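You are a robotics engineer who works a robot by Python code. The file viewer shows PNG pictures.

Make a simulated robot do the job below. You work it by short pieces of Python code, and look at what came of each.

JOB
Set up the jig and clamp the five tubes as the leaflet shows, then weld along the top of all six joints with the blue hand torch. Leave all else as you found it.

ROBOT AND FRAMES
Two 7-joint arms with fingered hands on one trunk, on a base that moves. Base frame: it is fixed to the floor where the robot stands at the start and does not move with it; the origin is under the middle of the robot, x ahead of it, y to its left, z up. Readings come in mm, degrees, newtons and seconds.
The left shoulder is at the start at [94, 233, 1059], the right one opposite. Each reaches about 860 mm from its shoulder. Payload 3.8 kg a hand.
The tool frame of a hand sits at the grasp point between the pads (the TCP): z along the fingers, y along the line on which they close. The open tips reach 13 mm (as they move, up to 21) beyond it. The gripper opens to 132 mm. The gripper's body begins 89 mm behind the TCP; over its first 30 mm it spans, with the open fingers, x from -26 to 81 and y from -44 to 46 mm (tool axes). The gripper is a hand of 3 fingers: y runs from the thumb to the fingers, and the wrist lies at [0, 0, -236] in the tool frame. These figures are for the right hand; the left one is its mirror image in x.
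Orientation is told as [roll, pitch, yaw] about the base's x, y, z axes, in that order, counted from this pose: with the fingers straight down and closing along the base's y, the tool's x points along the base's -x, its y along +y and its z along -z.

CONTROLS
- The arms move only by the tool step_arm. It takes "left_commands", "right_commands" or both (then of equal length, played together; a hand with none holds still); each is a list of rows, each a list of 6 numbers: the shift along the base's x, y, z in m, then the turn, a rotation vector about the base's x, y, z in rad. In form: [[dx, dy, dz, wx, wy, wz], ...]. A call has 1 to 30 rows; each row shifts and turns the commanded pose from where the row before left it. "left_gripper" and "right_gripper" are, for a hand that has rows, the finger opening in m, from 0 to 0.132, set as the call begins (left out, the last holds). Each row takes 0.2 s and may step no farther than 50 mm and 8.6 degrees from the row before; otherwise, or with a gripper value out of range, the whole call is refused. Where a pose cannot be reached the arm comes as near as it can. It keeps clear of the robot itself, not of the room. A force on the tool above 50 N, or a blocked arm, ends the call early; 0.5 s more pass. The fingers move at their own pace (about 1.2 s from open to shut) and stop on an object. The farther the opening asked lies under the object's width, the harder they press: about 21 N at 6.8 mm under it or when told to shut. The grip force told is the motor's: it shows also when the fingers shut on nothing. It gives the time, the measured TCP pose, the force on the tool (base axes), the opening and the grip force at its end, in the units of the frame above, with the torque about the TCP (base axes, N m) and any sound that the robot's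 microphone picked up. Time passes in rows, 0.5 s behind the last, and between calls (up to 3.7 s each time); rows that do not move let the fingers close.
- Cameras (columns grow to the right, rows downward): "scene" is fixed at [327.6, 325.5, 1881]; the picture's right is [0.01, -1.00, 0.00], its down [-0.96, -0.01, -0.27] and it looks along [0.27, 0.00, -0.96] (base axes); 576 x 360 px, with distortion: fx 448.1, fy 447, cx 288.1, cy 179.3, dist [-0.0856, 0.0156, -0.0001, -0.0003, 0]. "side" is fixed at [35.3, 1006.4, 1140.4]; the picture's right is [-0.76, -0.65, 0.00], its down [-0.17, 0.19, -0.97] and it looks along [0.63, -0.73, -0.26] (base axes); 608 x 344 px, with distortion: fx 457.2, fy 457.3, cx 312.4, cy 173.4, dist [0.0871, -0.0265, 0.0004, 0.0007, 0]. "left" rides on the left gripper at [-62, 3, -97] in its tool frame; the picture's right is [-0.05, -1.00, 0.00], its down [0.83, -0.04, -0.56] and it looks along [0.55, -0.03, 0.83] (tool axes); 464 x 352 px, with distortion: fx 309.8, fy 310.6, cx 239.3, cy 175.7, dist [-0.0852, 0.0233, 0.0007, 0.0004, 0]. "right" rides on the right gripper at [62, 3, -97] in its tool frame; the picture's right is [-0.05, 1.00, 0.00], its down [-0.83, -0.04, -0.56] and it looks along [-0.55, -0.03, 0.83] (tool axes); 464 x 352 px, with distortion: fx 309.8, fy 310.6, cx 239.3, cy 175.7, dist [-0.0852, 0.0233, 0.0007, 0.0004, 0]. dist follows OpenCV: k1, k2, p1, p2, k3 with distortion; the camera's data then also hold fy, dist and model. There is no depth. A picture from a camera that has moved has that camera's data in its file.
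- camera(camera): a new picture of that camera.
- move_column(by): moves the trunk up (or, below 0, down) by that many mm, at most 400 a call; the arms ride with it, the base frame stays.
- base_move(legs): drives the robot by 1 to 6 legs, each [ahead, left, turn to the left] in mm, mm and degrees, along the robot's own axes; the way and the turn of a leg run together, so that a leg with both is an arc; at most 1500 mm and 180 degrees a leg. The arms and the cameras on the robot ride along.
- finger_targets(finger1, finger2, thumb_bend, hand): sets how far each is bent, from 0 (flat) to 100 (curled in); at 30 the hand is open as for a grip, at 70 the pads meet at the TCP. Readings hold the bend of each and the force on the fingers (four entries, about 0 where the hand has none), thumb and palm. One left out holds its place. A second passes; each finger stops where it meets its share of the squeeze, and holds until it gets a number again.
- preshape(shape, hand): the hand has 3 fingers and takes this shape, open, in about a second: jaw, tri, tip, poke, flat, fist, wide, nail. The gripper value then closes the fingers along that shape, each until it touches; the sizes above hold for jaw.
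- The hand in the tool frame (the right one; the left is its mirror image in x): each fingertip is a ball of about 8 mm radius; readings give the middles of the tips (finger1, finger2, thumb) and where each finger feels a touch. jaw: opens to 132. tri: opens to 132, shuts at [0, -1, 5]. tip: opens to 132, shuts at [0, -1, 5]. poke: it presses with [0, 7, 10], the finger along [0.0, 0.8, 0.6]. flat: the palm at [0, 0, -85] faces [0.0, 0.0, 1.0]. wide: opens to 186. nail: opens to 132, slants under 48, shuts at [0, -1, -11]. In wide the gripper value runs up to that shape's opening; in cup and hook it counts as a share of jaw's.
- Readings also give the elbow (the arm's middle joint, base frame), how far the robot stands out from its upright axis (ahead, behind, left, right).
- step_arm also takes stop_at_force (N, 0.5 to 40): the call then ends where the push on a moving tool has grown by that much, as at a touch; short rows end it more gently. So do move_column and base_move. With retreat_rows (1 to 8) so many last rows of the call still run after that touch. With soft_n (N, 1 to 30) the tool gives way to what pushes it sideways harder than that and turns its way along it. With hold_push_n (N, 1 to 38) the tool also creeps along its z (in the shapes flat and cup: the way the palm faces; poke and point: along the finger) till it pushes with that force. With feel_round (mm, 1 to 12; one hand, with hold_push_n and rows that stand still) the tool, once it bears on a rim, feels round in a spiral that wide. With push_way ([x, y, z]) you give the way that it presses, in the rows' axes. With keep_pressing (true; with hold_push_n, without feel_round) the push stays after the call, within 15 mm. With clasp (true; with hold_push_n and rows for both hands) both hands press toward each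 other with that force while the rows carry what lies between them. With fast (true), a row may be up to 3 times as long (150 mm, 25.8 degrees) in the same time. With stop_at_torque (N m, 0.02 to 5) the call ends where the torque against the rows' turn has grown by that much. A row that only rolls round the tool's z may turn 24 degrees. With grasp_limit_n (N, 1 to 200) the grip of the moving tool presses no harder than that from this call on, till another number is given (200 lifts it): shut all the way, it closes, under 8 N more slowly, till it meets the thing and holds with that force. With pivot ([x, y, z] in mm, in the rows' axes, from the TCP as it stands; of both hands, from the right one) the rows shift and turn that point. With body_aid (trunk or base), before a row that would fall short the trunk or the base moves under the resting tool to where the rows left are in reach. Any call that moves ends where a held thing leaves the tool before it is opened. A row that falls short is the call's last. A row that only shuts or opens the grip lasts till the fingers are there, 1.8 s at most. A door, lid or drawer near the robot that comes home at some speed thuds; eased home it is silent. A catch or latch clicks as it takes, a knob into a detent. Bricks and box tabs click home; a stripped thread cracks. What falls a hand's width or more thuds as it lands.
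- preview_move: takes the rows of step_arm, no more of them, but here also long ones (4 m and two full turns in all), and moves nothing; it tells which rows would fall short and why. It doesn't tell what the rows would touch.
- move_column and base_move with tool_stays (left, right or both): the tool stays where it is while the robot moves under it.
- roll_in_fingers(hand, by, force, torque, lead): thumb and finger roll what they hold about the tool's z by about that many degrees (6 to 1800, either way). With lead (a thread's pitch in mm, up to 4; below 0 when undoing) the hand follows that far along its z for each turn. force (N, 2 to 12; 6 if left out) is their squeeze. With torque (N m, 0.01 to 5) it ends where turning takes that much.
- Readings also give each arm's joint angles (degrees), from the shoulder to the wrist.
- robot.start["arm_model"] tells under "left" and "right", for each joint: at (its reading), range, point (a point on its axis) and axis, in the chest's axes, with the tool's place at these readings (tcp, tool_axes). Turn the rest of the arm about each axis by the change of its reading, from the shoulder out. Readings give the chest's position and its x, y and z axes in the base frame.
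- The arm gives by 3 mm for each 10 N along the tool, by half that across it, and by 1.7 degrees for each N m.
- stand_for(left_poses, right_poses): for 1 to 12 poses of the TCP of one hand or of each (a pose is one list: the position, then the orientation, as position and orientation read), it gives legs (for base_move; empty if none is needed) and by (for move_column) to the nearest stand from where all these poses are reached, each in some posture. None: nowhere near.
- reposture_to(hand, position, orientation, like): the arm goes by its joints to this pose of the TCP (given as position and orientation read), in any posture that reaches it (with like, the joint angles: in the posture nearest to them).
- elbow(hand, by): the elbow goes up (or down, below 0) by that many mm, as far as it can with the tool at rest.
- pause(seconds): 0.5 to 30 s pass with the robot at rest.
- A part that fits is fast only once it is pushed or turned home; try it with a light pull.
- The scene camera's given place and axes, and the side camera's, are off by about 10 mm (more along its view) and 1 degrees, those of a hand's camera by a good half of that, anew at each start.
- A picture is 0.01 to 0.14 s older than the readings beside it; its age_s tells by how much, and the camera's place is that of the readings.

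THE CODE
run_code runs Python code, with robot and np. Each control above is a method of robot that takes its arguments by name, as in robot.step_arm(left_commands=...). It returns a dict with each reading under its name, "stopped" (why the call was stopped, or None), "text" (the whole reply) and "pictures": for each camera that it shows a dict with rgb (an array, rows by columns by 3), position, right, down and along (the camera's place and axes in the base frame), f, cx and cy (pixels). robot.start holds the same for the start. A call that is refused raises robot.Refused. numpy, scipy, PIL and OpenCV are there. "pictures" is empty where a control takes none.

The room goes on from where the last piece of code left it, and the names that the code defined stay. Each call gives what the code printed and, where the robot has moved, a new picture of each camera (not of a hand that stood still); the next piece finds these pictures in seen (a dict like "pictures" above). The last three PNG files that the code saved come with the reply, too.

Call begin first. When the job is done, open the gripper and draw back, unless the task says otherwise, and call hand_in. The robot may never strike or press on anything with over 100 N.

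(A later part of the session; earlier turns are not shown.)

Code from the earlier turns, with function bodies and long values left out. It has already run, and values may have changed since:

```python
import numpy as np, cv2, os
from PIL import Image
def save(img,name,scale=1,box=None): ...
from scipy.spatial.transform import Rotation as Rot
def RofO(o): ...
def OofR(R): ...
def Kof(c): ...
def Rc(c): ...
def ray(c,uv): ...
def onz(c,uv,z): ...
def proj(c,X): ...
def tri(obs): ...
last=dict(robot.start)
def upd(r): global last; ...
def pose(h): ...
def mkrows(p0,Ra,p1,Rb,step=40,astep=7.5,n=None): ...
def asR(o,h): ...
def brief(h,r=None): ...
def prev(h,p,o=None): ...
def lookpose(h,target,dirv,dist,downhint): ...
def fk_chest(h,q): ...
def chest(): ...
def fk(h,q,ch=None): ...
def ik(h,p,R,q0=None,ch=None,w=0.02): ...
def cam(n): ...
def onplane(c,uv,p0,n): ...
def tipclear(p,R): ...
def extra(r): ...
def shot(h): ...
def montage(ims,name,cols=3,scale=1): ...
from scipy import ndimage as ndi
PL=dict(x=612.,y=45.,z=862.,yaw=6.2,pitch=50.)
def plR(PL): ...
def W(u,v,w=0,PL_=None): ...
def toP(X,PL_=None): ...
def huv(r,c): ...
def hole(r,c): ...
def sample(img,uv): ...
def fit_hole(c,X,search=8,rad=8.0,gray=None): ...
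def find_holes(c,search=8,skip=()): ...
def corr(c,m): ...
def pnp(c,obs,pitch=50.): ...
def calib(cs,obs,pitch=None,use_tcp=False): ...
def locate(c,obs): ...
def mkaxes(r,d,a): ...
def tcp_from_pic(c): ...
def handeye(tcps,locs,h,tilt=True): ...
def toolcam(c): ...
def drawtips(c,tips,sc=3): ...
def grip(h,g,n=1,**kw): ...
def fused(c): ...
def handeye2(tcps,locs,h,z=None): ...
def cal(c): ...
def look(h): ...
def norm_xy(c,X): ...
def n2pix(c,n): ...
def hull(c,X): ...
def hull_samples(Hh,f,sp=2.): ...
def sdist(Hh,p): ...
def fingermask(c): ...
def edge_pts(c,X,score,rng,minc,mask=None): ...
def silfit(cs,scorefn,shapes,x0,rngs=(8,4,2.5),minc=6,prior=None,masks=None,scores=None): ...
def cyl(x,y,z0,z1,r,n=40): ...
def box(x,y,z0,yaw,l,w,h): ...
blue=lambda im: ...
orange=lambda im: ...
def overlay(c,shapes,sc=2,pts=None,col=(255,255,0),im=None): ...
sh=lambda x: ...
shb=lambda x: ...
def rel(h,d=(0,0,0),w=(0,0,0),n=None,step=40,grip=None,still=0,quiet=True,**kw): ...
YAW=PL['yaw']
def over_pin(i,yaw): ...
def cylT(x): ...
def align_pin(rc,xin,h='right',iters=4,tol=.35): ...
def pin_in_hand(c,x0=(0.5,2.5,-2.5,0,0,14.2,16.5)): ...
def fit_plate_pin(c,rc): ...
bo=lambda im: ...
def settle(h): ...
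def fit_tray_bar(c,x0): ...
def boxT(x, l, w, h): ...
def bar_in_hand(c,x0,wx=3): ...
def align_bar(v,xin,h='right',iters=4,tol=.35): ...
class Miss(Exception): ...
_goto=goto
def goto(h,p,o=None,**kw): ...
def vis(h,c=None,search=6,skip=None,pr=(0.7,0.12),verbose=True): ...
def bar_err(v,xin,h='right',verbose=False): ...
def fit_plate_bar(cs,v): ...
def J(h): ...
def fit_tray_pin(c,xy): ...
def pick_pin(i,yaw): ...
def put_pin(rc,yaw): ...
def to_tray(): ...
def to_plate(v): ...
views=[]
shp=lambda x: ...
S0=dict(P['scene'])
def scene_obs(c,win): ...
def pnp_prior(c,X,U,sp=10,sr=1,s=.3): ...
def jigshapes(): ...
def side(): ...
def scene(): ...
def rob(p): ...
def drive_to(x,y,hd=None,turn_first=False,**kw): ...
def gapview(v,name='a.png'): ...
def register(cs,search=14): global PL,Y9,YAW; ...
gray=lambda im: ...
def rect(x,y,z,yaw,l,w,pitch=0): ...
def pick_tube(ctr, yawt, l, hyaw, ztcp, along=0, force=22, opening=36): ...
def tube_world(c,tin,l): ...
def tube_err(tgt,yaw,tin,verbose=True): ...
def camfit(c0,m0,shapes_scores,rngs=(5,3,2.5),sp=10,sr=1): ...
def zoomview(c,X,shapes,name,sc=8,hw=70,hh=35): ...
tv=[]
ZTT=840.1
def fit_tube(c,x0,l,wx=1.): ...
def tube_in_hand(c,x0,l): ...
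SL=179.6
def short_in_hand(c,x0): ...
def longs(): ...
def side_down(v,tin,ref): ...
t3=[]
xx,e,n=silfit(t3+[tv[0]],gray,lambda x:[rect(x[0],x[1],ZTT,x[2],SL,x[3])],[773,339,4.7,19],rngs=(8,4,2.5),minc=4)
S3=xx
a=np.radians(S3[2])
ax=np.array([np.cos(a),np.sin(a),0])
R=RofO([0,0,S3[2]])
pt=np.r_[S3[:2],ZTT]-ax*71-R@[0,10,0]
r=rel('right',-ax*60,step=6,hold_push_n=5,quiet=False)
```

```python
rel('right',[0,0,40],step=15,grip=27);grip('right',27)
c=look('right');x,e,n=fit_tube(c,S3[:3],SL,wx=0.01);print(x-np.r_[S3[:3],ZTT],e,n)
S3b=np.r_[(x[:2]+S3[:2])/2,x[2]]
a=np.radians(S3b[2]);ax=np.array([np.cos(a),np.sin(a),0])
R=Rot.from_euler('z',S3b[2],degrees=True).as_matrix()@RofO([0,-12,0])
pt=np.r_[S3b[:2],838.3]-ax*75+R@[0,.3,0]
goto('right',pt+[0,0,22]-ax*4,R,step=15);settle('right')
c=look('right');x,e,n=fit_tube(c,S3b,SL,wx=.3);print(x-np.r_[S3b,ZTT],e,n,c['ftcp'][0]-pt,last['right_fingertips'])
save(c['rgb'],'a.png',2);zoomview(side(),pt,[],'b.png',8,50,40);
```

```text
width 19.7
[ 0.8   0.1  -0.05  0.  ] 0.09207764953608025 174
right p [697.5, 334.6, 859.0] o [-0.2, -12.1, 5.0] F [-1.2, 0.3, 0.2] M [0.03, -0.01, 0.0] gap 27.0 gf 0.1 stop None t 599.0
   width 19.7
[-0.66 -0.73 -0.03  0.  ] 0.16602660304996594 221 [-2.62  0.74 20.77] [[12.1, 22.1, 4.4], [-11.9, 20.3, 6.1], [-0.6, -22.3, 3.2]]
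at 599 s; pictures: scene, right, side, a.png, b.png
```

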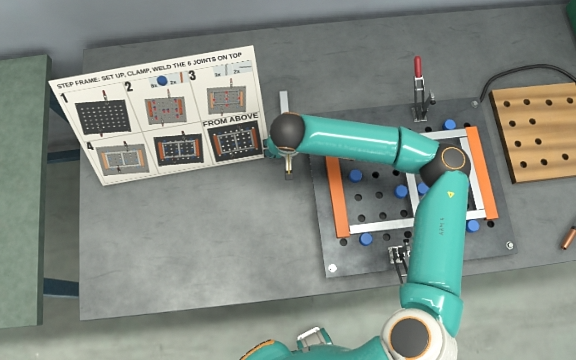

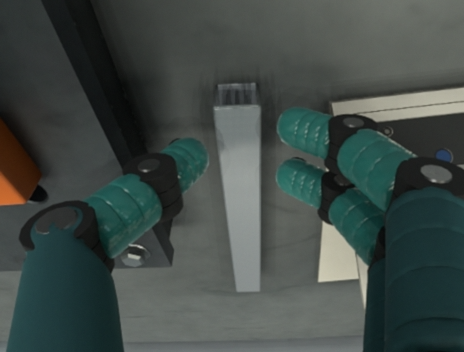

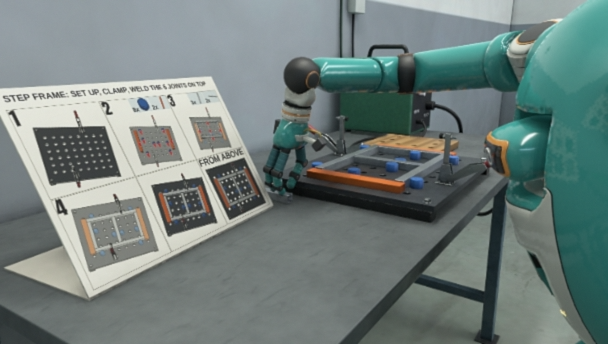

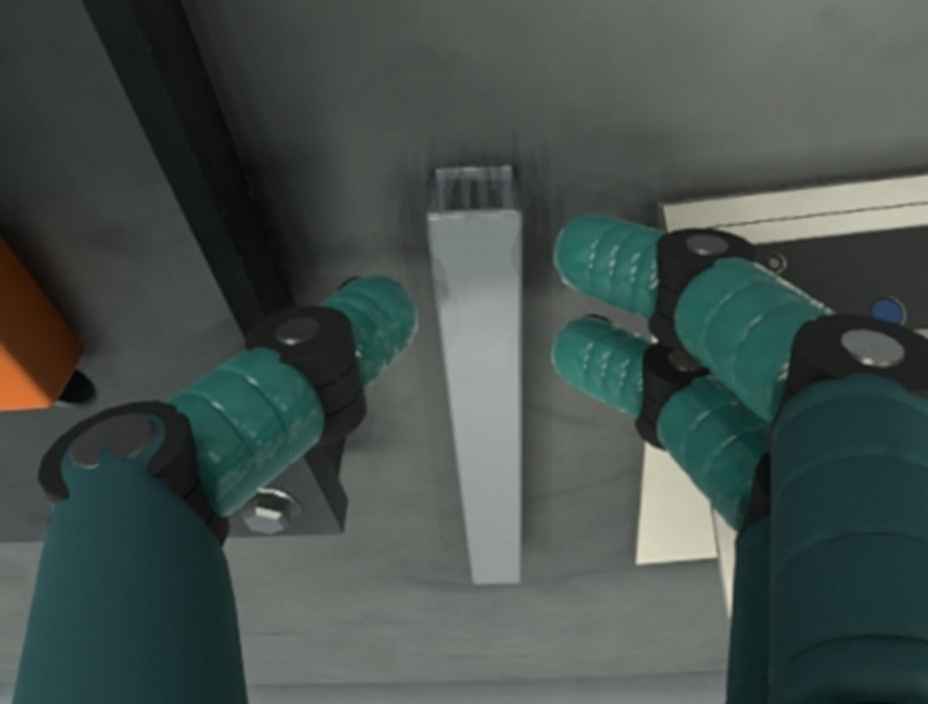

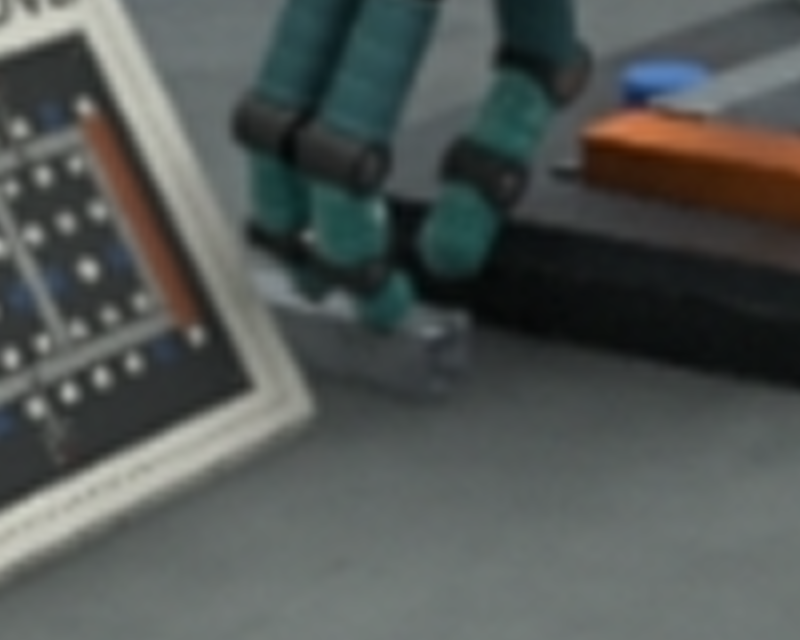

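```python
rel('right',[1.2,-1.3,0])
r=rel('right',[0,0,-20.5],step=2,stop_at_force=2.5,quiet=False);print(r.get('right_touch'))
assert last['right_position'][2]<841.5
r=grip('right',8,grasp_limit_n=12);settle('right');brief('right');print(last['right_finger forces'],last.get('right_touch'))
assert 13<last['right_finger_gap']<23
r=rel('right',-ax*60+[0,0,.7],step=6,stop_at_force=6,quiet=False)
```

```text
right p [697.5, 333.5, 837.7] o [-0.1, -12.1, 5.0] F [0.2, -0.4, 0.1] M [-0.02, -0.02, -0.01] gap 27.1 gf 0.1 stop None t 602.5
[None, [-13.6, 45.9, -10.5], None]
right p [697.6, 333.9, 837.7] o [-0.1, -12.1, 5.0] F [1.5, 0.5, 0.3] M [0.04, -0.02, 0.0] gap 15.9 gf 12.2 stop None t 604.0
[5.0, 5.6, 0.0, 0.0, 10.6, 0.0] [[11.8, 10.0, 5.1], [-11.6, 10.0, 4.9], [0.5, -9.9, 3.9]]
right p [638.0, 329.0, 837.4] o [-0.1, -12.1, 5.0] F [-0.3, -0.5, 0.2] M [0.02, 0.02, -0.02] gap 15.8 gf 12.1 stop None t 606.8
at 607 s; pictures: scene, right, side
```

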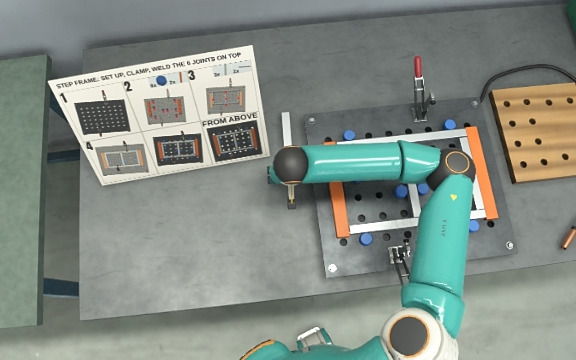

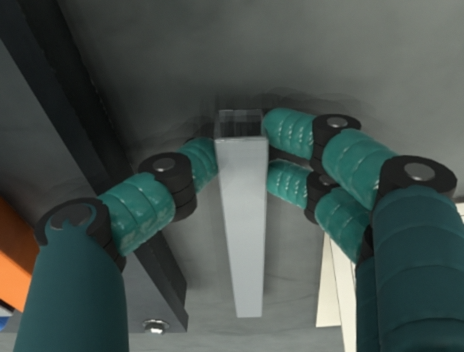

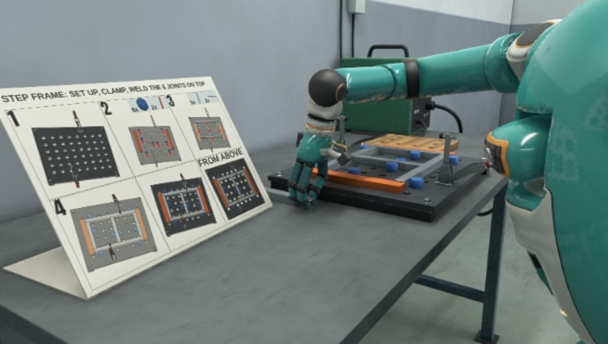

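```python
sc=scene()
def shift(a,b,box_):
    x0,y0,x1,y1=box_;A=cv2.cvtColor(a[y0:y1,x0:x1],cv2.COLOR_RGB2GRAY).astype(np.float32);B=cv2.cvtColor(b[y0:y1,x0:x1],cv2.COLOR_RGB2GRAY).astype(np.float32)
    return np.round(cv2.findTransformECC(A,B,np.eye(2,3,dtype=np.float32),cv2.MOTION_TRANSLATION)[1][:,2],2)
print('leaflet px shift',shift(S0['rgb'],sc['rgb'],(210,115,262,160)),shift(S0['rgb'],sc['rgb'],(80,100,150,175)))
r=rel('right',-ax*110,step=10,stop_at_force=6,quiet=False)
r=rel('right',plR(PL)@[-30,25,0],step=8,stop_at_force=6,quiet=False)
grip('right',36);rel('right',[0,0,90],step=15)
pc=pose('right')[0]+ax*75;pc[2]=ZTT
goto('right',pc+[-40,0,110],[0,0,S3b[2]],quiet=True);settle('right');c1=look('right')
xx,e,n=silfit([c1],gray,lambda x:[rect(x[0],x[1],ZTT,x[2],SL,x[3])],[pc[0],pc[1],S3b[2],19],rngs=(14,8,4,2.5),minc=4);print(xx,e,n,toP(np.r_[xx[:2],ZTT]))
Image.fromarray(overlay(c1,[rect(xx[0],xx[1],ZTT,xx[2],SL,xx[3])],2)).save('a.png')
```

```text
leaflet px shift [-0.67 -0.12] [-0.65 -0.11]
right p [528.2, 317.3, 838.7] o [-0.1, -12.1, 5.0] F [-0.2, -1.8, -0.2] M [0.0, 0.03, -0.01] gap 16.2 gf 12.1 stop None t 611.6
right p [495.0, 339.3, 839.8] o [-0.1, -12.1, 5.0] F [0.5, 0.5, 0.2] M [-0.03, 0.03, -0.01] gap 16.6 gf 11.9 stop None t 613.6
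[571.7  344.31   4.31  19.33] 0.2897117232856813 232 [-11.15 301.6  -17.66]
at 618 s; pictures: scene, right, side, a.png
```

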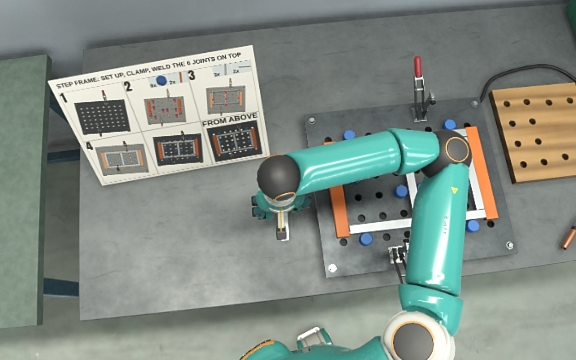

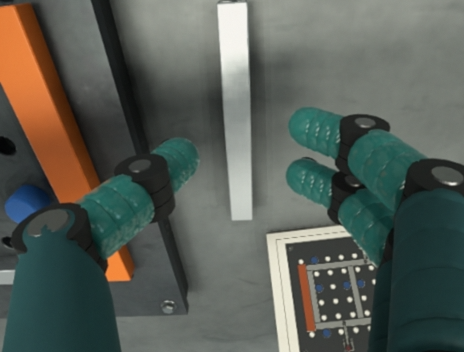

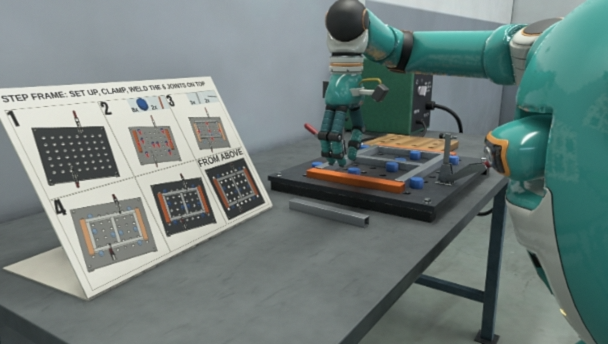

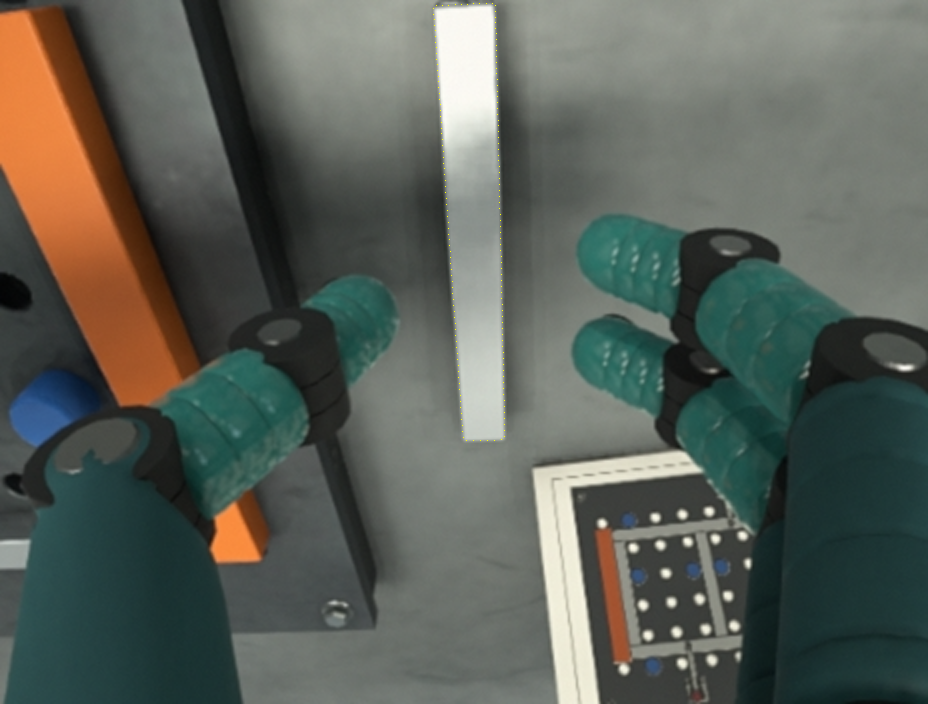

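```python
x=pick_tube(xx[:2],xx[2],SL,xx[2],838.3,force=18)
cg=look('right');p,R=cg['ftcp'];t0=np.r_[R.T@(np.r_[(x[:2]+xx[:2])/2,ZTT]-p),0,0];print(t0)
tg_=short_in_hand(cg,t0);print(tg_)
r=rel('right',[0,0,20],step=4,still=2,quiet=False,stop_at_force=10)
rel('right',[0,0,80],step=20,still=1)
goto('right',W(0,149.6,80),[0,0,YAW],step=25,quiet=True);J('right')
goto('right',W(0.5,149.3,44),[0,0,YAW],step=12);settle('right')
tl=short_in_hand(look('right'),tg_[0]);print(tl)
tin=np.array([(t0[0]+tg_[0][0])/2,tl[0][1],t0[2]+.3,0,tl[0][4]])
e,w,h=side_down(149.6,tin,tl[0])
```

```text
q [84.4, 66.8, -59.3, 117.0, 85.3, -91.9, 4.1] elbow [582.0, 45.3, 1095.3] chest [112.7, 304.6, 1119.0]
   width 19.6
tube [ 0.09  0.63 -0.26  0.  ] 0.27 284
right p [570.4, 344.9, 838.4] o [0.1, 0.2, 4.5] F [0.1, 0.0, 0.4] M [0.02, 0.0, 0.0] gap 34.9 gf 0.0 stop None t 621.7
right p [571.6, 345.5, 837.9] o [0.1, 0.2, 4.4] F [-0.4, 0.1, -0.2] M [0.02, 0.0, 0.0] gap 17.7 gf 18.1 stop None t 623.0
[7.3, 7.3, 0.1, 0.0, 14.6, 0.0] [[12.4, 10.9, 4.6], [-10.4, 10.4, 5.0], [-0.3, -8.9, 3.6]]
[-0.37 -1.15 -2.75  0.    0.  ]
(array([-2.24,  0.79, -2.75,  0.  ,  0.09]), np.float64(0.28), 266, np.float64(18.8))
right p [571.2, 344.1, 857.8] o [0.1, 0.2, 4.4] F [-1.1, -0.6, -1.0] M [0.04, -0.02, 0.02] gap 17.7 gf 18.2 stop None t 624.6
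  q [76.1, 98.6, -48.0, 124.0, 101.4, -87.4, -19.3] elbow [508.2, -90.5, 1181.6] chest [112.5, 304.4, 1119.4]
right p [603.1, 196.1, 899.9] o [0.0, 0.1, 6.9] F [0.6, 0.4, -1.6] M [-0.01, 0.03, 0.0] gap 17.6 gf 17.9 stop None t 628.9
(array([-2.49,  0.7 , -2.75,  0.  ,  0.11]), np.float64(0.38), 266, np.float64(18.6))
  err [-3.3  -1.24] rot [ 0.01 -0.04  0.46] bottom h 24.8 n 4 F [0.9, 0.0, -0.9] M [0.01, 0.01, 0.02]
   in hand [-2.49  0.7  -2.75  0.    0.11]
  err [-0.98  0.26] rot [ 0.04  0.58 -0.1 ] bottom h 22.8 n 3 F [-0.6, 0.1, -1.9] M [0.0, 0.01, -0.03]
   in hand [-2.48  0.69 -2.75  0.    0.12]
  err [-0.69  0.04] rot [ 0.05  0.53 -0.07] bottom h 21.8 n 3 F [0.0, 0.2, -1.5] M [-0.02, -0.03, 0.04]
   in hand [-2.47  0.7  -2.75  0.    0.11]
  err [-0.71  0.04] rot [ 0.05  0.53 -0.06] bottom h 21.8 n 3 F [0.0, 0.2, -1.5] M [-0.02, -0.03, 0.04]
right p [600.6, 194.1, 887.0] o [0.0, -0.3, 7.5] F [0.5, 1.4, -0.8] M [0.01, 0.01, 0.01] gap 17.6 gf 17.8 stop None t 632.7
  err [-0.29 -0.46] rot [ 0.06  0.43 -0.12] bottom h 12.3 n 3 F [0.5, 1.4, -0.8] M [0.01, 0.01, 0.01]
[[11.9, 11.2, 5.1], [-10.8, 9.9, 5.9], [-0.3, -8.8, 3.2]] (array([-2.62,  0.35, -2.75,  0.  ,  0.02]), np.float64(0.29), 265, np.float64(19.3))
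at 633 s; pictures: scene, right, side, a.png, b.png
```

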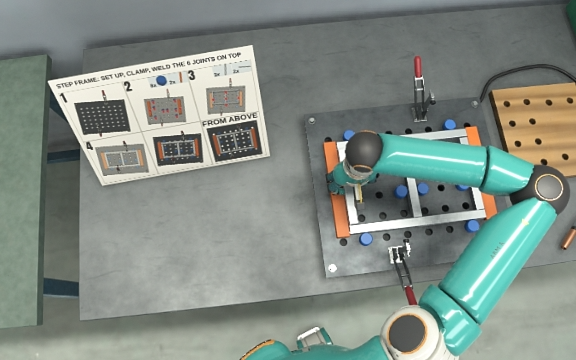

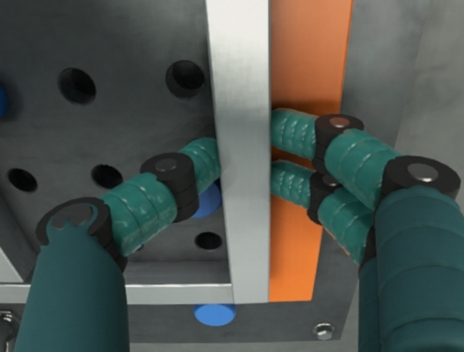

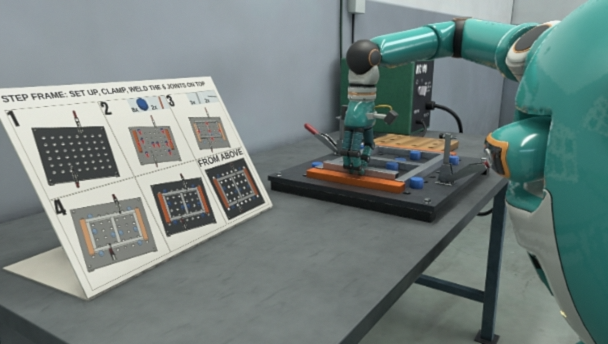

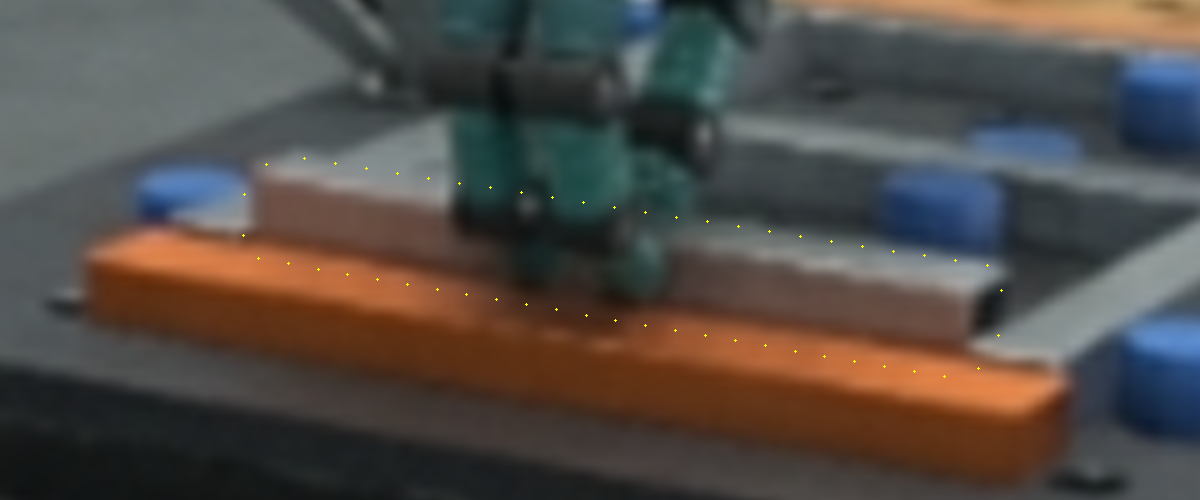

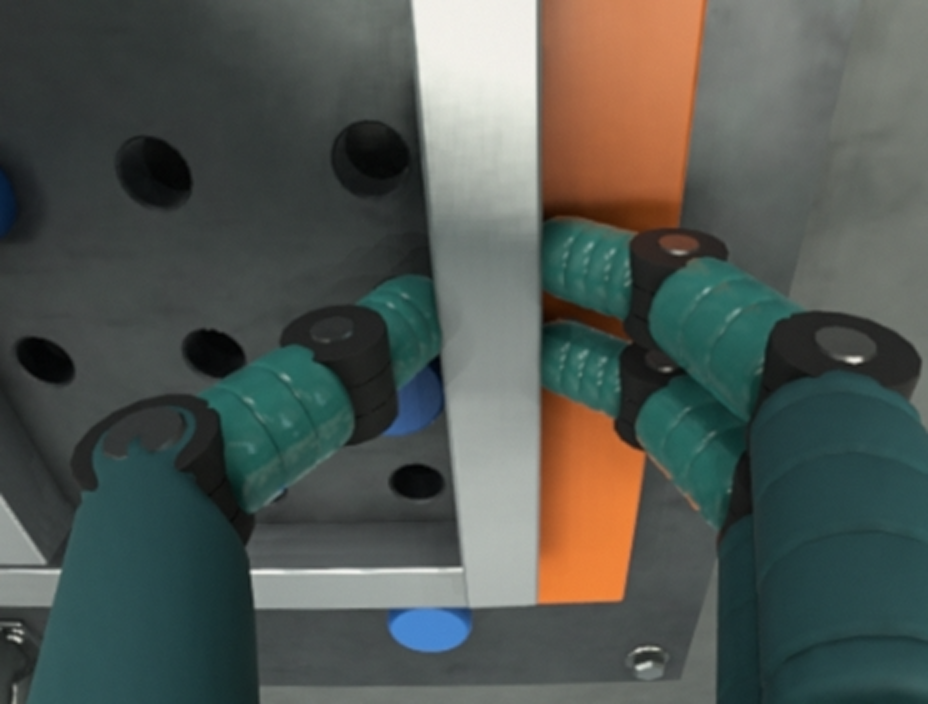

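```python
r=grip('right',23,n=2);brief('right');print(extra(r))
r=grip('right',32);rel('right',[0,0,60],step=15,grip=132)
def rectify(c,u0,u1,v0,v1,w=20,res=0.1):
    us=np.arange(u1,u0,-res);vs=np.arange(v1,v0,-res);U,V=np.meshgrid(us,vs,indexing='ij')
    X=np.c_[U.ravel(),V.ravel(),np.full(U.size,w)]@plR(PL).T+[PL['x'],PL['y'],PL['z']]
    uv=proj(c,X).reshape(U.shape+(2,)).astype(np.float32)
    return cv2.remap(c['rgb'],uv[...,0],uv[...,1],cv2.INTER_CUBIC)
JOINTS=[(90,150),(90,0),(90,-150),(-90,150),(-90,0),(-90,-150)]
def joint_views(name='a.png',h=60,res=.12):
    ims=[];cs=[]
    for (u,v) in JOINTS[:3]+JOINTS[3:][::-1]:
        # camera nearly above the joint, hand body towards the plate's middle
        yaw=YAW+(-90 if u>0 else 90)*0
        goto('right',W(u+30,v,h+20) if u<0 else W(u+10,v,h+20),[0,0,YAW],quiet=True);settle('right')
        p,R,c,n=vis('right',verbose=False);cs.append(c);ims.append(rectify(c,u-22,u+22,v-26,v+26,20,res))
    ims=ims[:3]+ims[3:][::-1];montage(ims,name,3);return cs[:3]+cs[3:][::-1]
goto('right',W(40,150,130),[0,0,YAW],quiet=True)
jv=[];ims=[]
for (u,v) in [(90,150),(90,0),(90,-150),(-90,-150),(-90,0),(-90,150)]:
    goto('right',W(u+(-10 if u>0 else 10),v,135),[0,0,YAW],quiet=True);settle('right')
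    p,R,c,n=vis('right',verbose=False);jv.append(c);ims.append(rectify(c,u-25,u+25,v-27,v+27,20,.12))
montage(ims[:3]+ims[3:][::-1],'a.png',3)
```

```text
right p [599.4, 193.5, 888.8] o [0.0, -0.3, 7.4] F [-0.6, 0.8, -0.2] M [0.01, 0.04, -0.02] gap 22.6 gf 0.1 stop None t 633.8

right hand out of reach, approached as far as the arm can: row 5 (row 5: joint 2 at its end (1 is at the shoulder); short by 6.0 mm and 0.0 degrees)
at 647 s; pictures: scene, right, side, a.png
```

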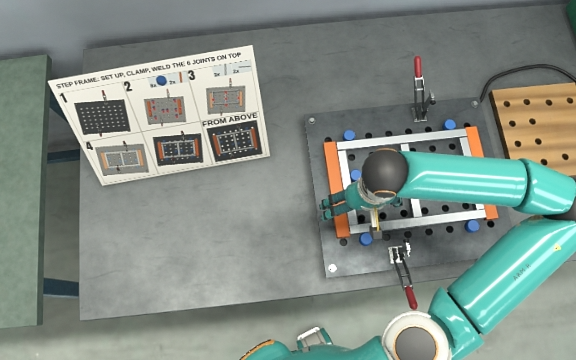

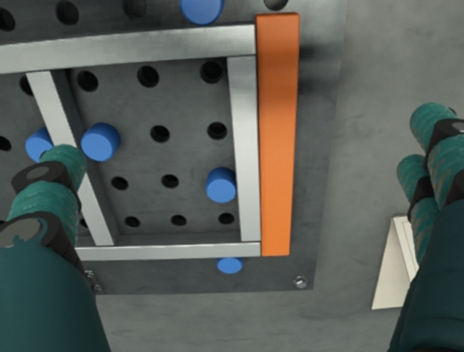

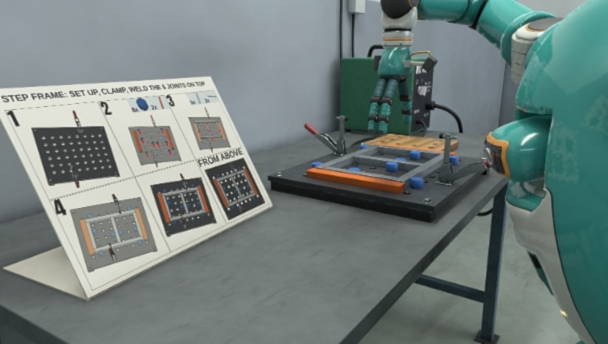

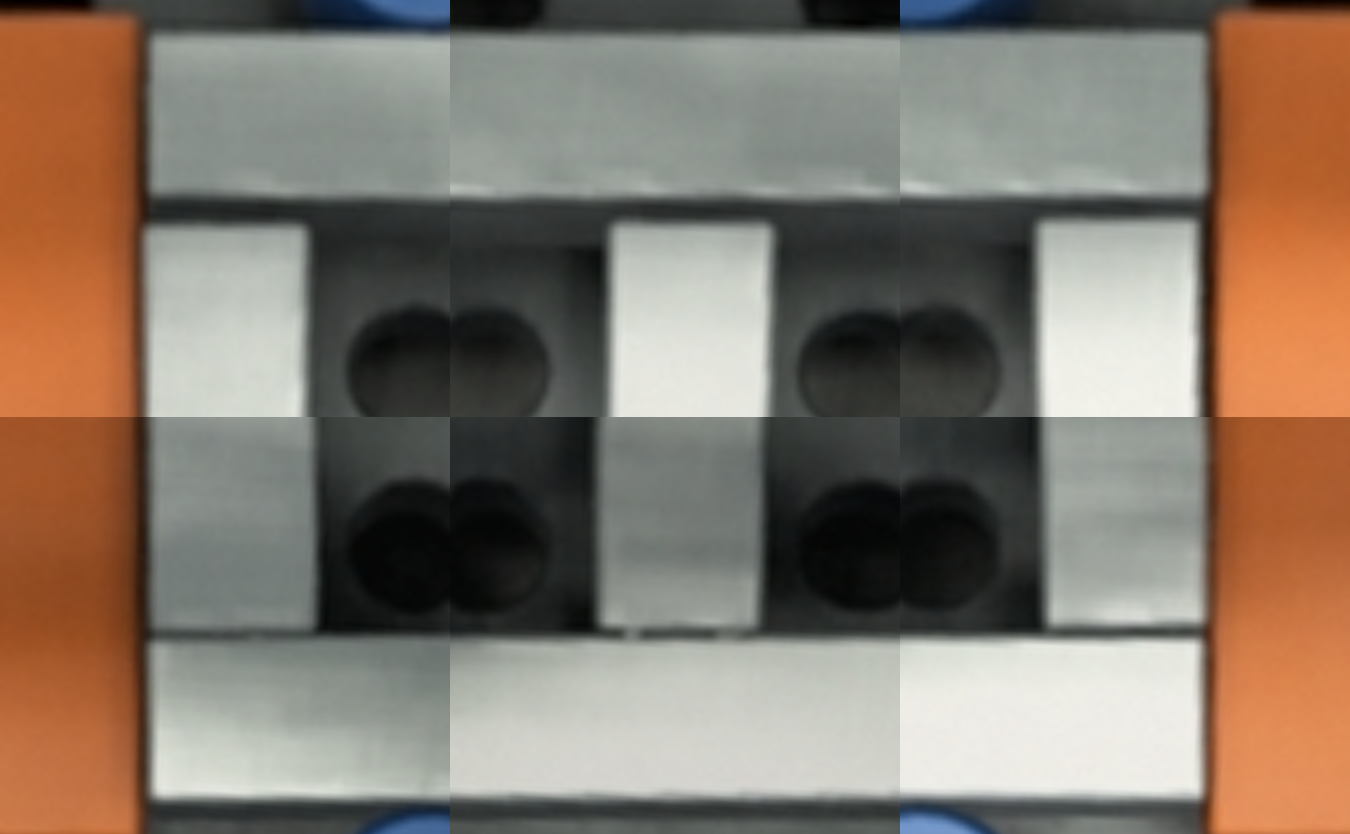

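```python
def mid_fit(cs):
    return silfit(cs,gray,lambda x:[rect(*W(0,x[0],20),YAW+x[1],179,x[2])],[0,0,19],rngs=(4,2.5),minc=4)
print('mid',mid_fit([jv[1],jv[4]]))
goto('right',W(25,0,120),[0,0,YAW],quiet=True,grip=30)
goto('right',W(25,0,40),[0,0,YAW],quiet=True);settle('right')
def servo(u,v,w,yaw=0,h='right',g=.8):
    p,R,c,n=vis(h,verbose=False);e=np.array([u,v,w])-p;wv=np.degrees(Rot.from_matrix(RofO([0,0,yaw])@R.T).as_rotvec());print('  servo err',e,wv,n)
    return e,wv,c
e,wv,c=servo(25,-.4,40);rel('right',plR(PL)@e*.8,plR(PL)@wv*.8)
r=rel('right',[0,0,-23.5],step=4,stop_at_force=3,quiet=False)
r=grip('right',8,grasp_limit_n=14);settle('right');brief('right')
for k in range(3):
    p,R,c,n=vis('right',verbose=False);x,e,n=mid_fit([c]);print('mid',x,e,n)
    if abs(x[0])<.45 and abs(x[1])<.2: break
    rel('right',plR(PL)@[0,-(x[0]+np.radians(x[1])*25)*.8,0],[0,0,-x[1]*.8] if abs(x[1])>.2 else (0,0,0),still=1)
grip('right',30);rel('right',[0,0,70],step=15,still=1)
p,R,c,n=vis('right',verbose=False);print('mid',mid_fit([c]))
```

```text
mid (array([-1.17, -0.47, 19.17]), np.float64(0.18249084370129734), 311)
  servo err [-1.5  -2.25 -1.93] [-0.21  0.13  0.02] 2
right p [643.5, 50.4, 874.1] o [-0.2, 0.1, 6.8] F [-0.2, -0.1, 0.5] M [-0.01, 0.0, -0.01] gap 29.5 gf 0.0 stop None t 652.2
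right p [643.4, 50.4, 874.2] o [-0.2, 0.0, 6.8] F [0.2, 0.4, 0.4] M [0.02, 0.04, -0.03] gap 18.0 gf 14.0 stop None t 653.8
mid [-0.   -0.36 18.65] 0.35096156426228176 234
mid [-0.08 -0.31 18.58] 0.4609182818269156 234
mid [-0.1  -0.32 18.54] 0.3976106574595977 233
mid (array([-0.39,  0.03, 19.08]), np.float64(0.4328886824869856), 204)
at 658 s; pictures: scene, right, side
```

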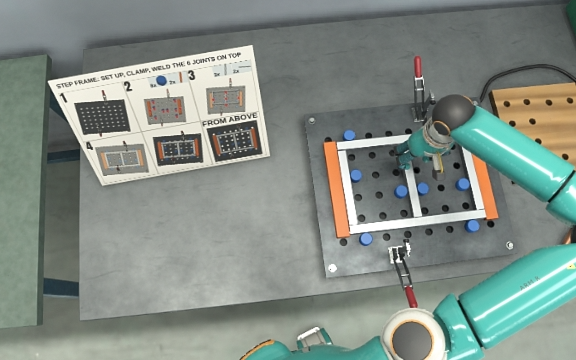

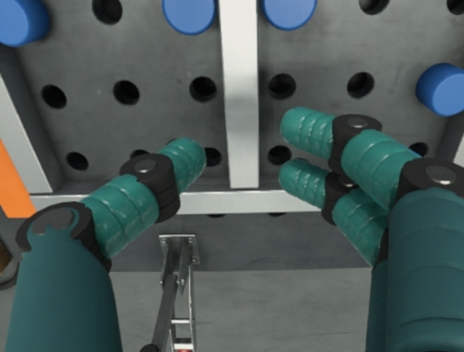

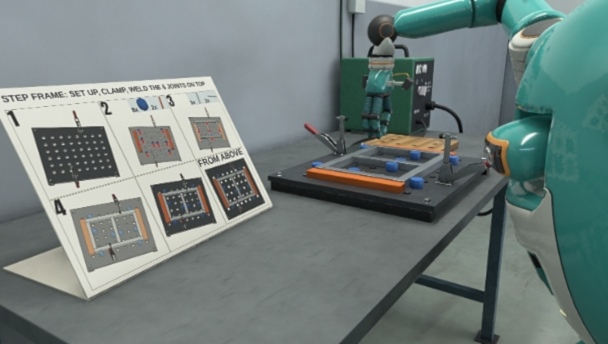

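```python
goto('right',W(-60,-20,100),[0,0,YAW],quiet=True,grip=4);grip('right',4)
goto('right',W(-138,-20,70),[0,0,YAW],step=20);J('right')
r=goto('right',W(-138,-20,17),[0,0,YAW],step=5,stop_at_force=3);J('right');print(r.get('right_touch'))
assert not r['stopped']
r=rel('right',plR(PL)@[16,0,0],step=1.5,stop_at_force=13,quiet=False);print(r.get('right_touch'),toP(pose('right')[0]),r['right_fingertips'])
rel('right',plR(PL)@[-10,0,0]);rel('right',[0,0,60],step=20)
goto('right',W(-80,-10,135),[0,0,YAW],quiet=True,grip=132);grip('right',132)
def long_fit(cs,u0): return silfit(cs,gray,lambda x:[rect(*W(x[0],0,20),YAW+90+x[1],319,19.3)],[u0,0],rngs=(4,2.5),minc=4)
p,R,c,n=vis('right');print('near',long_fit([c],-99),'far',long_fit([c],101))
```

```text
right p [491.0, 10.1, 930.3] o [-0.2, 0.0, 7.0] F [0.1, -0.8, 0.5] M [0.0, 0.0, 0.03] gap 4.0 gf 0.0 stop None t 661.2
right hand out of reach, approached as far as the arm can: row 5 (row 5: joint 2, 4 at its end (1 is at the shoulder); short by 5.0 mm and 0.0 degrees)
  q [101.0, 146.9, -90.3, 143.9, 102.8, -75.6, -49.5] elbow [272.2, -186.0, 1235.0] chest [114.4, 304.2, 1120.0]
right p [489.0, 8.1, 893.3] o [0.0, 0.5, 6.9] F [-0.2, -0.3, -0.4] M [0.01, -0.04, 0.0] gap 4.0 gf 0.1 stop None t 663.3
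!! MISS 18.9 0.5 [116.6, 146.6, -108.4, 144.0, 92.1, -79.9, -47.1] right hand out of reach, approached as far as the arm can: row 9 (row 9: joint 2, 4 at its end (1 is at the shoulder); short by 5.0 mm and 0.0 degrees)
Traceback (most recent call last):
  File "code91", line 4, in <module>
    r=goto('right',W(-138,-20,17),[0,0,YAW],step=5,stop_at_force=3);J('right');print(r.get('right_touch'))
  File "code38", line 6, in goto
    if r['miss'] and not (r['stopped'] and 'stop_at_force' in kw): raise Miss(str(r['stopped']))
                                                                   ^^^^^^^^^^^^^^^^^^^^^^^^^^^^^
Miss: None
at 663 s; pictures: scene, right, side
```

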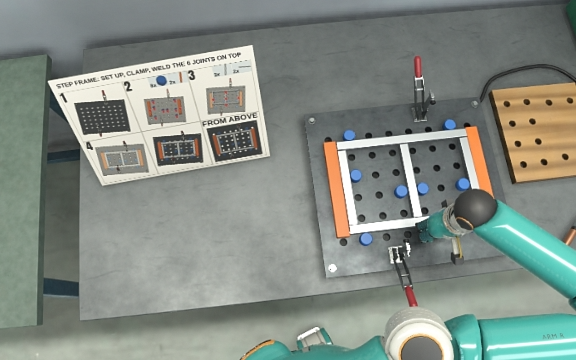

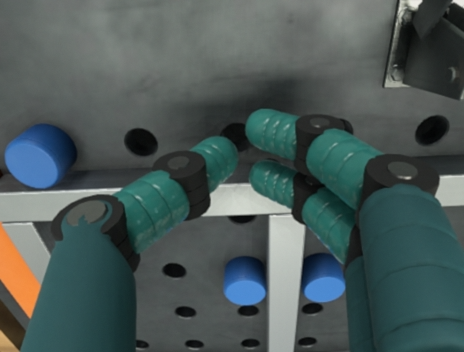

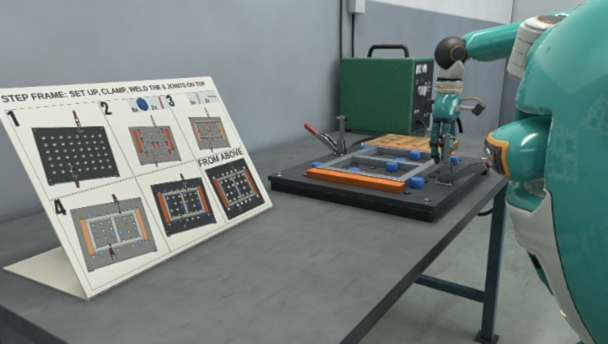

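```python
_goto('right',W(-125,-20,90),[0,0,YAW],step=15,quiet=True)
goto('right',W(-20,0,140),[0,0,YAW],step=25,quiet=True)
drive_to(50,70,tool_stays='right');J('right');settle('right')
p,R,c,n=vis('right')
goto('right',W(-60,-20,100),[0,0,YAW],quiet=True)
goto('right',W(-138,-20,70),[0,0,YAW],step=20,quiet=True);J('right')
r=goto('right',W(-138,-20,17),[0,0,YAW],step=5,stop_at_force=3);J('right');print(r.get('right_touch'))
assert not r['stopped']
r=rel('right',plR(PL)@[16,0,0],step=1.5,stop_at_force=13,quiet=False);print(r.get('right_touch'),toP(pose('right')[0]),r['right_fingertips'])
rel('right',plR(PL)@[-10,0,0]);rel('right',[0,0,60],step=20)
goto('right',W(-80,-10,135),[0,0,YAW],quiet=True,grip=132);grip('right',132)
def long_fit(cs,u0): return silfit(cs,gray,lambda x:[rect(*W(x[0],0,20),YAW+90+x[1],319,19.3)],[u0,0],rngs=(4,2.5),minc=4)
p,R,c,n=vis('right');print('near',long_fit([c],-99),'far',long_fit([c],101))
```

```text
base [51.6, 70.5, 30.1] None 
  q [117.7, 87.3, -86.1, 108.6, 107.5, -88.0, -21.3] elbow [505.2, -238.0, 1234.9] chest [71.6, 85.3, 1123.1]
vis n 7 shift [ 1.16  0.69 -0.39  0.01 -0.08  0.01] rms 0.08
  q [110.5, 96.2, -86.3, 137.9, 100.0, -78.5, -2.9] elbow [476.1, -285.1, 1217.7] chest [71.4, 84.9, 1123.1]
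right p [485.6, 9.7, 873.9] o [0.0, -0.1, 6.9] F [-0.2, 0.1, -0.7] M [0.03, 0.01, -0.01] gap 4.1 gf 0.1 stop None t 676.2
  q [107.7, 93.7, -94.0, 138.3, 90.9, -71.3, 0.0] elbow [487.2, -272.0, 1203.8] chest [72.3, 84.6, 1120.5]
None
right p [497.0, 10.6, 872.5] o [-0.1, 0.1, 7.3] F [-7.2, -1.8, -0.7] M [-0.03, 0.05, 0.08] gap 4.9 gf 0.2 stop None t 678.9
[None, [-18.0, 14.4, 1.3], None] [-126.6   -20.29   14.74] [[11.8, 9.4, 4.5], [-12.0, 10.3, 5.9], [-0.5, -11.5, 3.4]]
vis n 17 shift [ 1.12 -0.12 -0.17  0.02 -0.12 -0.02] rms 0.13
near (array([-97.81,  -0.02]), np.float64(0.32386060519070925), 465) far (array([100.72,  -0.02]), np.float64(0.4844496599862864), 310)
at 683 s; pictures: scene, right, left, side
```

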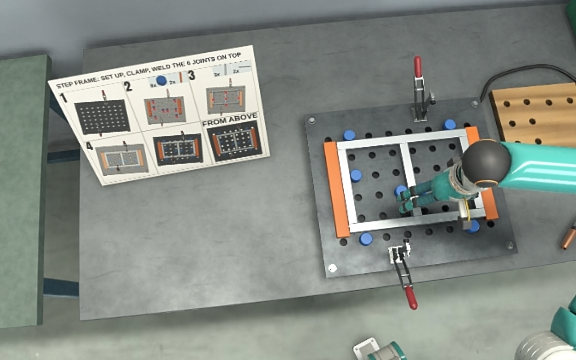

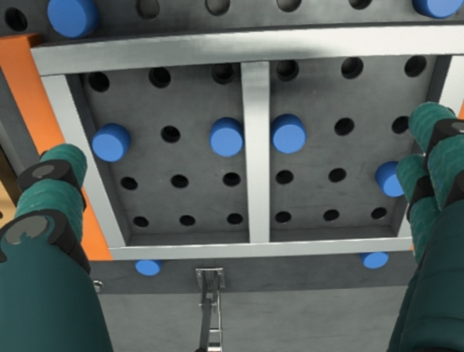

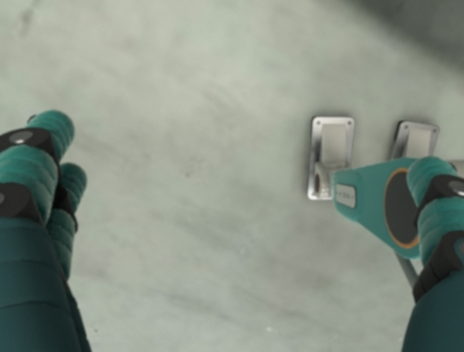

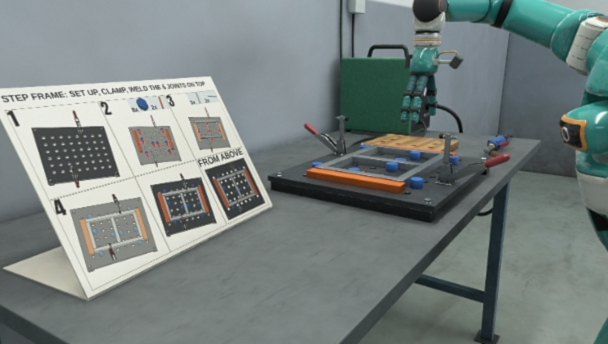

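```python
goto('right',W(60,16,130),[0,0,YAW],quiet=True,grip=4);grip('right',4)
goto('right',W(137,16,110),[0,0,YAW],step=20,quiet=True);J('right')
r=goto('right',W(137,16,17),[0,0,YAW],step=5,stop_at_force=3);print(r.get('right_touch'))
assert not r['stopped']
settle('right');p,R,c,n=vis('right');print(p,long_fit([c],101))
u_ref=long_fit([c],101)[0][0]
r=rel('right',plR(PL)@[130.5-p[0],0,0],step=1.5,stop_at_force=3,still=1,quiet=False)
for k in range(8):
    p,R,c,n=vis('right',verbose=False);x=long_fit([c],100.5)[0];print(p,x,n,last['right_force'])
    if x[0]<u_ref-1.1: break
    rel('right',plR(PL)@[-.7,0,0],still=1)
rel('right',plR(PL)@[8,0,0]);rel('right',[0,0,100],step=20)
goto('right',W(60,16,135),[0,0,YAW],quiet=True);grip('right',132)
goto('right',W(-80,-10,135),[0,0,YAW],quiet=True);settle('right')
p,R,c,n=vis('right');print('near',long_fit([c],-99),'far',long_fit([c],100))
```

```text
q [112.8, 67.0, -87.3, 63.7, 104.5, -89.4, -46.4] elbow [543.2, -133.9, 1202.1] chest [72.0, 85.1, 1120.7]
right p [754.7, 80.1, 874.8] o [-0.1, 0.2, 7.5] F [0.4, 0.0, -0.2] M [-0.04, -0.01, 0.0] gap 4.8 gf 0.1 stop None t 690.6
None
vis n 3 shift [ 1.3   0.82 -0.35 -0.09 -0.02 -0.08] rms 0.15
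[138.83  16.96  16.61] (array([101.19,  -0.21]), np.float64(0.7113197380153309), 484)
right p [747.4, 80.2, 875.0] o [-0.1, 0.1, 7.5] F [0.3, 0.0, -0.2] M [-0.03, 0.02, 0.01] gap 4.8 gf 0.1 stop None t 692.5
no holes
[130.11  17.43  16.93] [100.53  -0.08] 0 [0.3, 0.0, -0.2]
no holes
[128.96  16.51  16.46] [99.74 -0.18] 0 [1.3, 0.3, 0.2]
vis n 17 shift [ 1.54 -0.45 -0.25  0.09 -0.13  0.02] rms 0.13
near (array([-97.87,  -0.03]), np.float64(0.28491848609714204), 468) far (array([100.65,  -0.01]), np.float64(0.45097837606858693), 309)
at 699 s; pictures: scene, right, side
```

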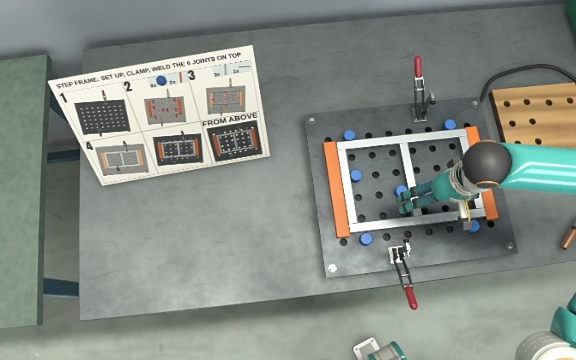

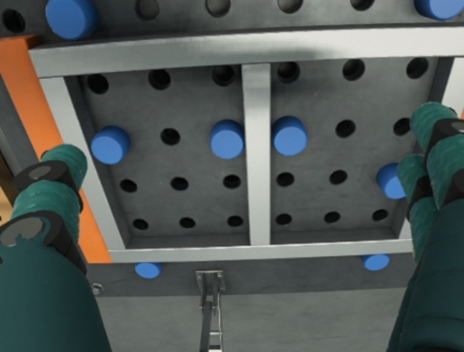

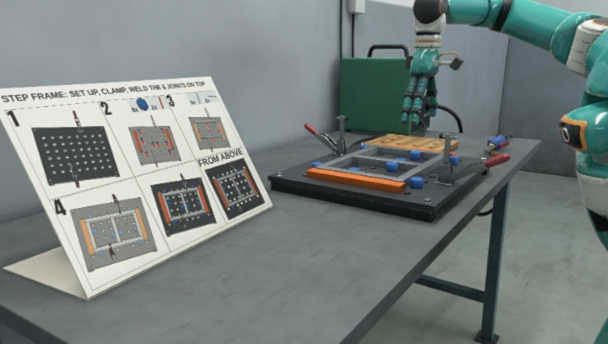

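```python
def scene_long(u0,v0=100,l=80):
    s=scene();g=s['rgb'].astype(float).mean(2);us=np.arange(u0-18,u0+18,.1);vs=np.arange(v0-l/2,v0+l/2,1.)
    U,V=np.meshgrid(us,vs,indexing='ij');X=np.c_[U.ravel(),V.ravel(),np.full(U.size,20)]@plR(PL).T+[PL['x'],PL['y'],PL['z']]
    pr=sample(g,proj(s,X)).reshape(U.shape).mean(1);d=ndi.gaussian_filter1d(pr,8,order=1)
    return np.array([us[d.argmax()],us[d.argmin()]])
goto('right',W(60,16,130),[0,0,YAW],quiet=True,grip=4);grip('right',4)
goto('right',W(136,16,110),[0,0,YAW],step=20,quiet=True)
r=goto('right',W(136,16,17),[0,0,YAW],step=5,stop_at_force=3);assert not r['stopped']
ref=scene_long(-98,95,60);print(ref,scene_long(-98,95,60))
r=rel('right',plR(PL)@[129.5-toP(pose('right')[0])[0],0,0],step=1.5,stop_at_force=3,still=1,quiet=False)
for k in range(10):
    d=(scene_long(-98,95,60)-ref).mean();print(toP(pose('right')[0]),round(d,2),last['right_force'])
    if d<-1.0: break
    rel('right',plR(PL)@[-.7,0,0],still=1)
rel('right',plR(PL)@[8,0,0]);rel('right',[0,0,100],step=20)
goto('right',W(60,16,135),[0,0,YAW],quiet=True);grip('right',132)
goto('right',W(-80,-10,135),[0,0,YAW],quiet=True);settle('right')
p,R,c,n=vis('right');print('near',long_fit([c],-99),'far',long_fit([c],100))
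```

```text
right p [754.8, 79.5, 872.9] o [0.1, 0.0, 7.4] F [0.1, 0.2, -1.1] M [-0.01, 0.0, 0.02] gap 4.0 gf 0.1 stop None t 707.1
[-109.7  -90. ] [-109.7  -90. ]
right p [746.0, 76.1, 872.4] o [0.1, -0.1, 7.3] F [1.8, -0.4, -0.5] M [0.0, -0.04, 0.0] gap 4.0 gf 0.0 stop None t 708.6
[128.59  13.86  14.64] 0.0 [1.8, -0.4, -0.5]
[128.83  15.75  15.04] -0.3 [3.0, 0.4, 0.5]
[127.4   15.62  15.54] -1.3 [3.6, 0.1, 0.3]
vis n 17 shift [ 1.25 -0.53 -0.56  0.05 -0.03 -0.03] rms 0.23
near (array([-98.63,   0.21]), np.float64(0.31214786838429254), 460) far (array([99.81,  0.29]), np.float64(0.4637555628123833), 306)
at 716 s; pictures: scene, right, side
```

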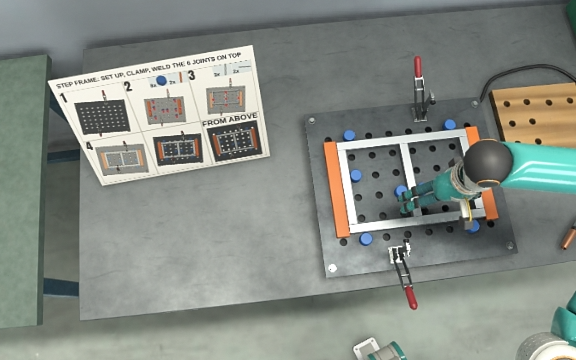

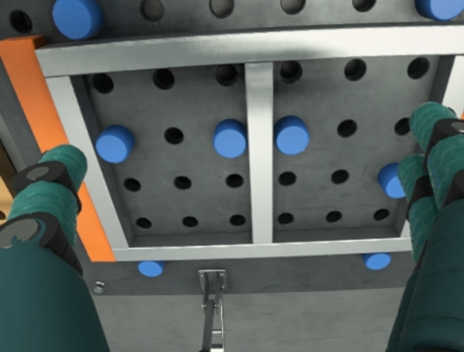

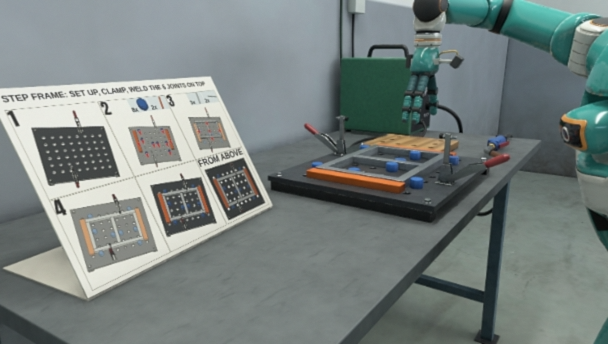

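```python
def rect_v(c,v,u0,u1,w0,w1,res=.25,grid=20):
    us=np.arange(u0,u1,res);ws=np.arange(w1,w0,-res);Wg,U=np.meshgrid(ws,us,indexing='ij')
    X=np.c_[U.ravel(),np.full(U.size,v),Wg.ravel()]@plR(PL).T+[PL['x'],PL['y'],PL['z']]
    uv=proj(c,X).reshape(U.shape+(2,)).astype(np.float32);im=cv2.remap(c['rgb'],uv[...,0],uv[...,1],cv2.INTER_CUBIC)
    for uu in np.arange(np.ceil(u0/grid)*grid,u1,grid):
        for ww in np.arange(np.ceil(w0/grid)*grid,w1,grid):
            q=(int((uu-u0)/res),int((w1-ww)/res));cv2.circle(im,q,2,(255,255,0),-1)
            if ww==0: cv2.putText(im,str(int(uu)),(q[0]-12,q[1]+14),0,.4,(255,255,0),1)
        
    for ww in np.arange(0,w1,grid): cv2.putText(im,str(int(ww)),(2,int((w1-ww)/res)),0,.4,(255,255,0),1)
    return im
PLnow=dict(PL);PL.update(x=618.88,y=46.55,z=857.36)
print('far tip',toP(tri([(views[5],(1010-928+.5,573-352)),(views[4],(751-464,679-352)),(views[3],(118,683-352))])[0]))
print('far pad',toP(tri([(views[5],(1163-928,597-352)),(views[2],(1205-928,259)),(views[4],(762-464,625-352))])[0]))
print('near pad',toP(tri([(views[1],(690-464,241)),(views[6],(288,953-704))])[0]))
A=rect_v(views[5],-60,130,320,-15,130,.3);B=rect_v(views[2],-60,130,320,-15,130,.3);C=rect_v(views[1],60,-320,-130,-15,130,.3);D_=rect_v(views[6],60,-320,-130,-15,130,.3)
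montage([A,B,C,D_],'a.png',2)
PL.update(PLnow)
```

```text
far tip [285.82 -60.05  75.06]
far pad [151.3  -59.33 104.29]
near pad [-150.1    59.55  102.98]
at 716 s; pictures: a.png
```

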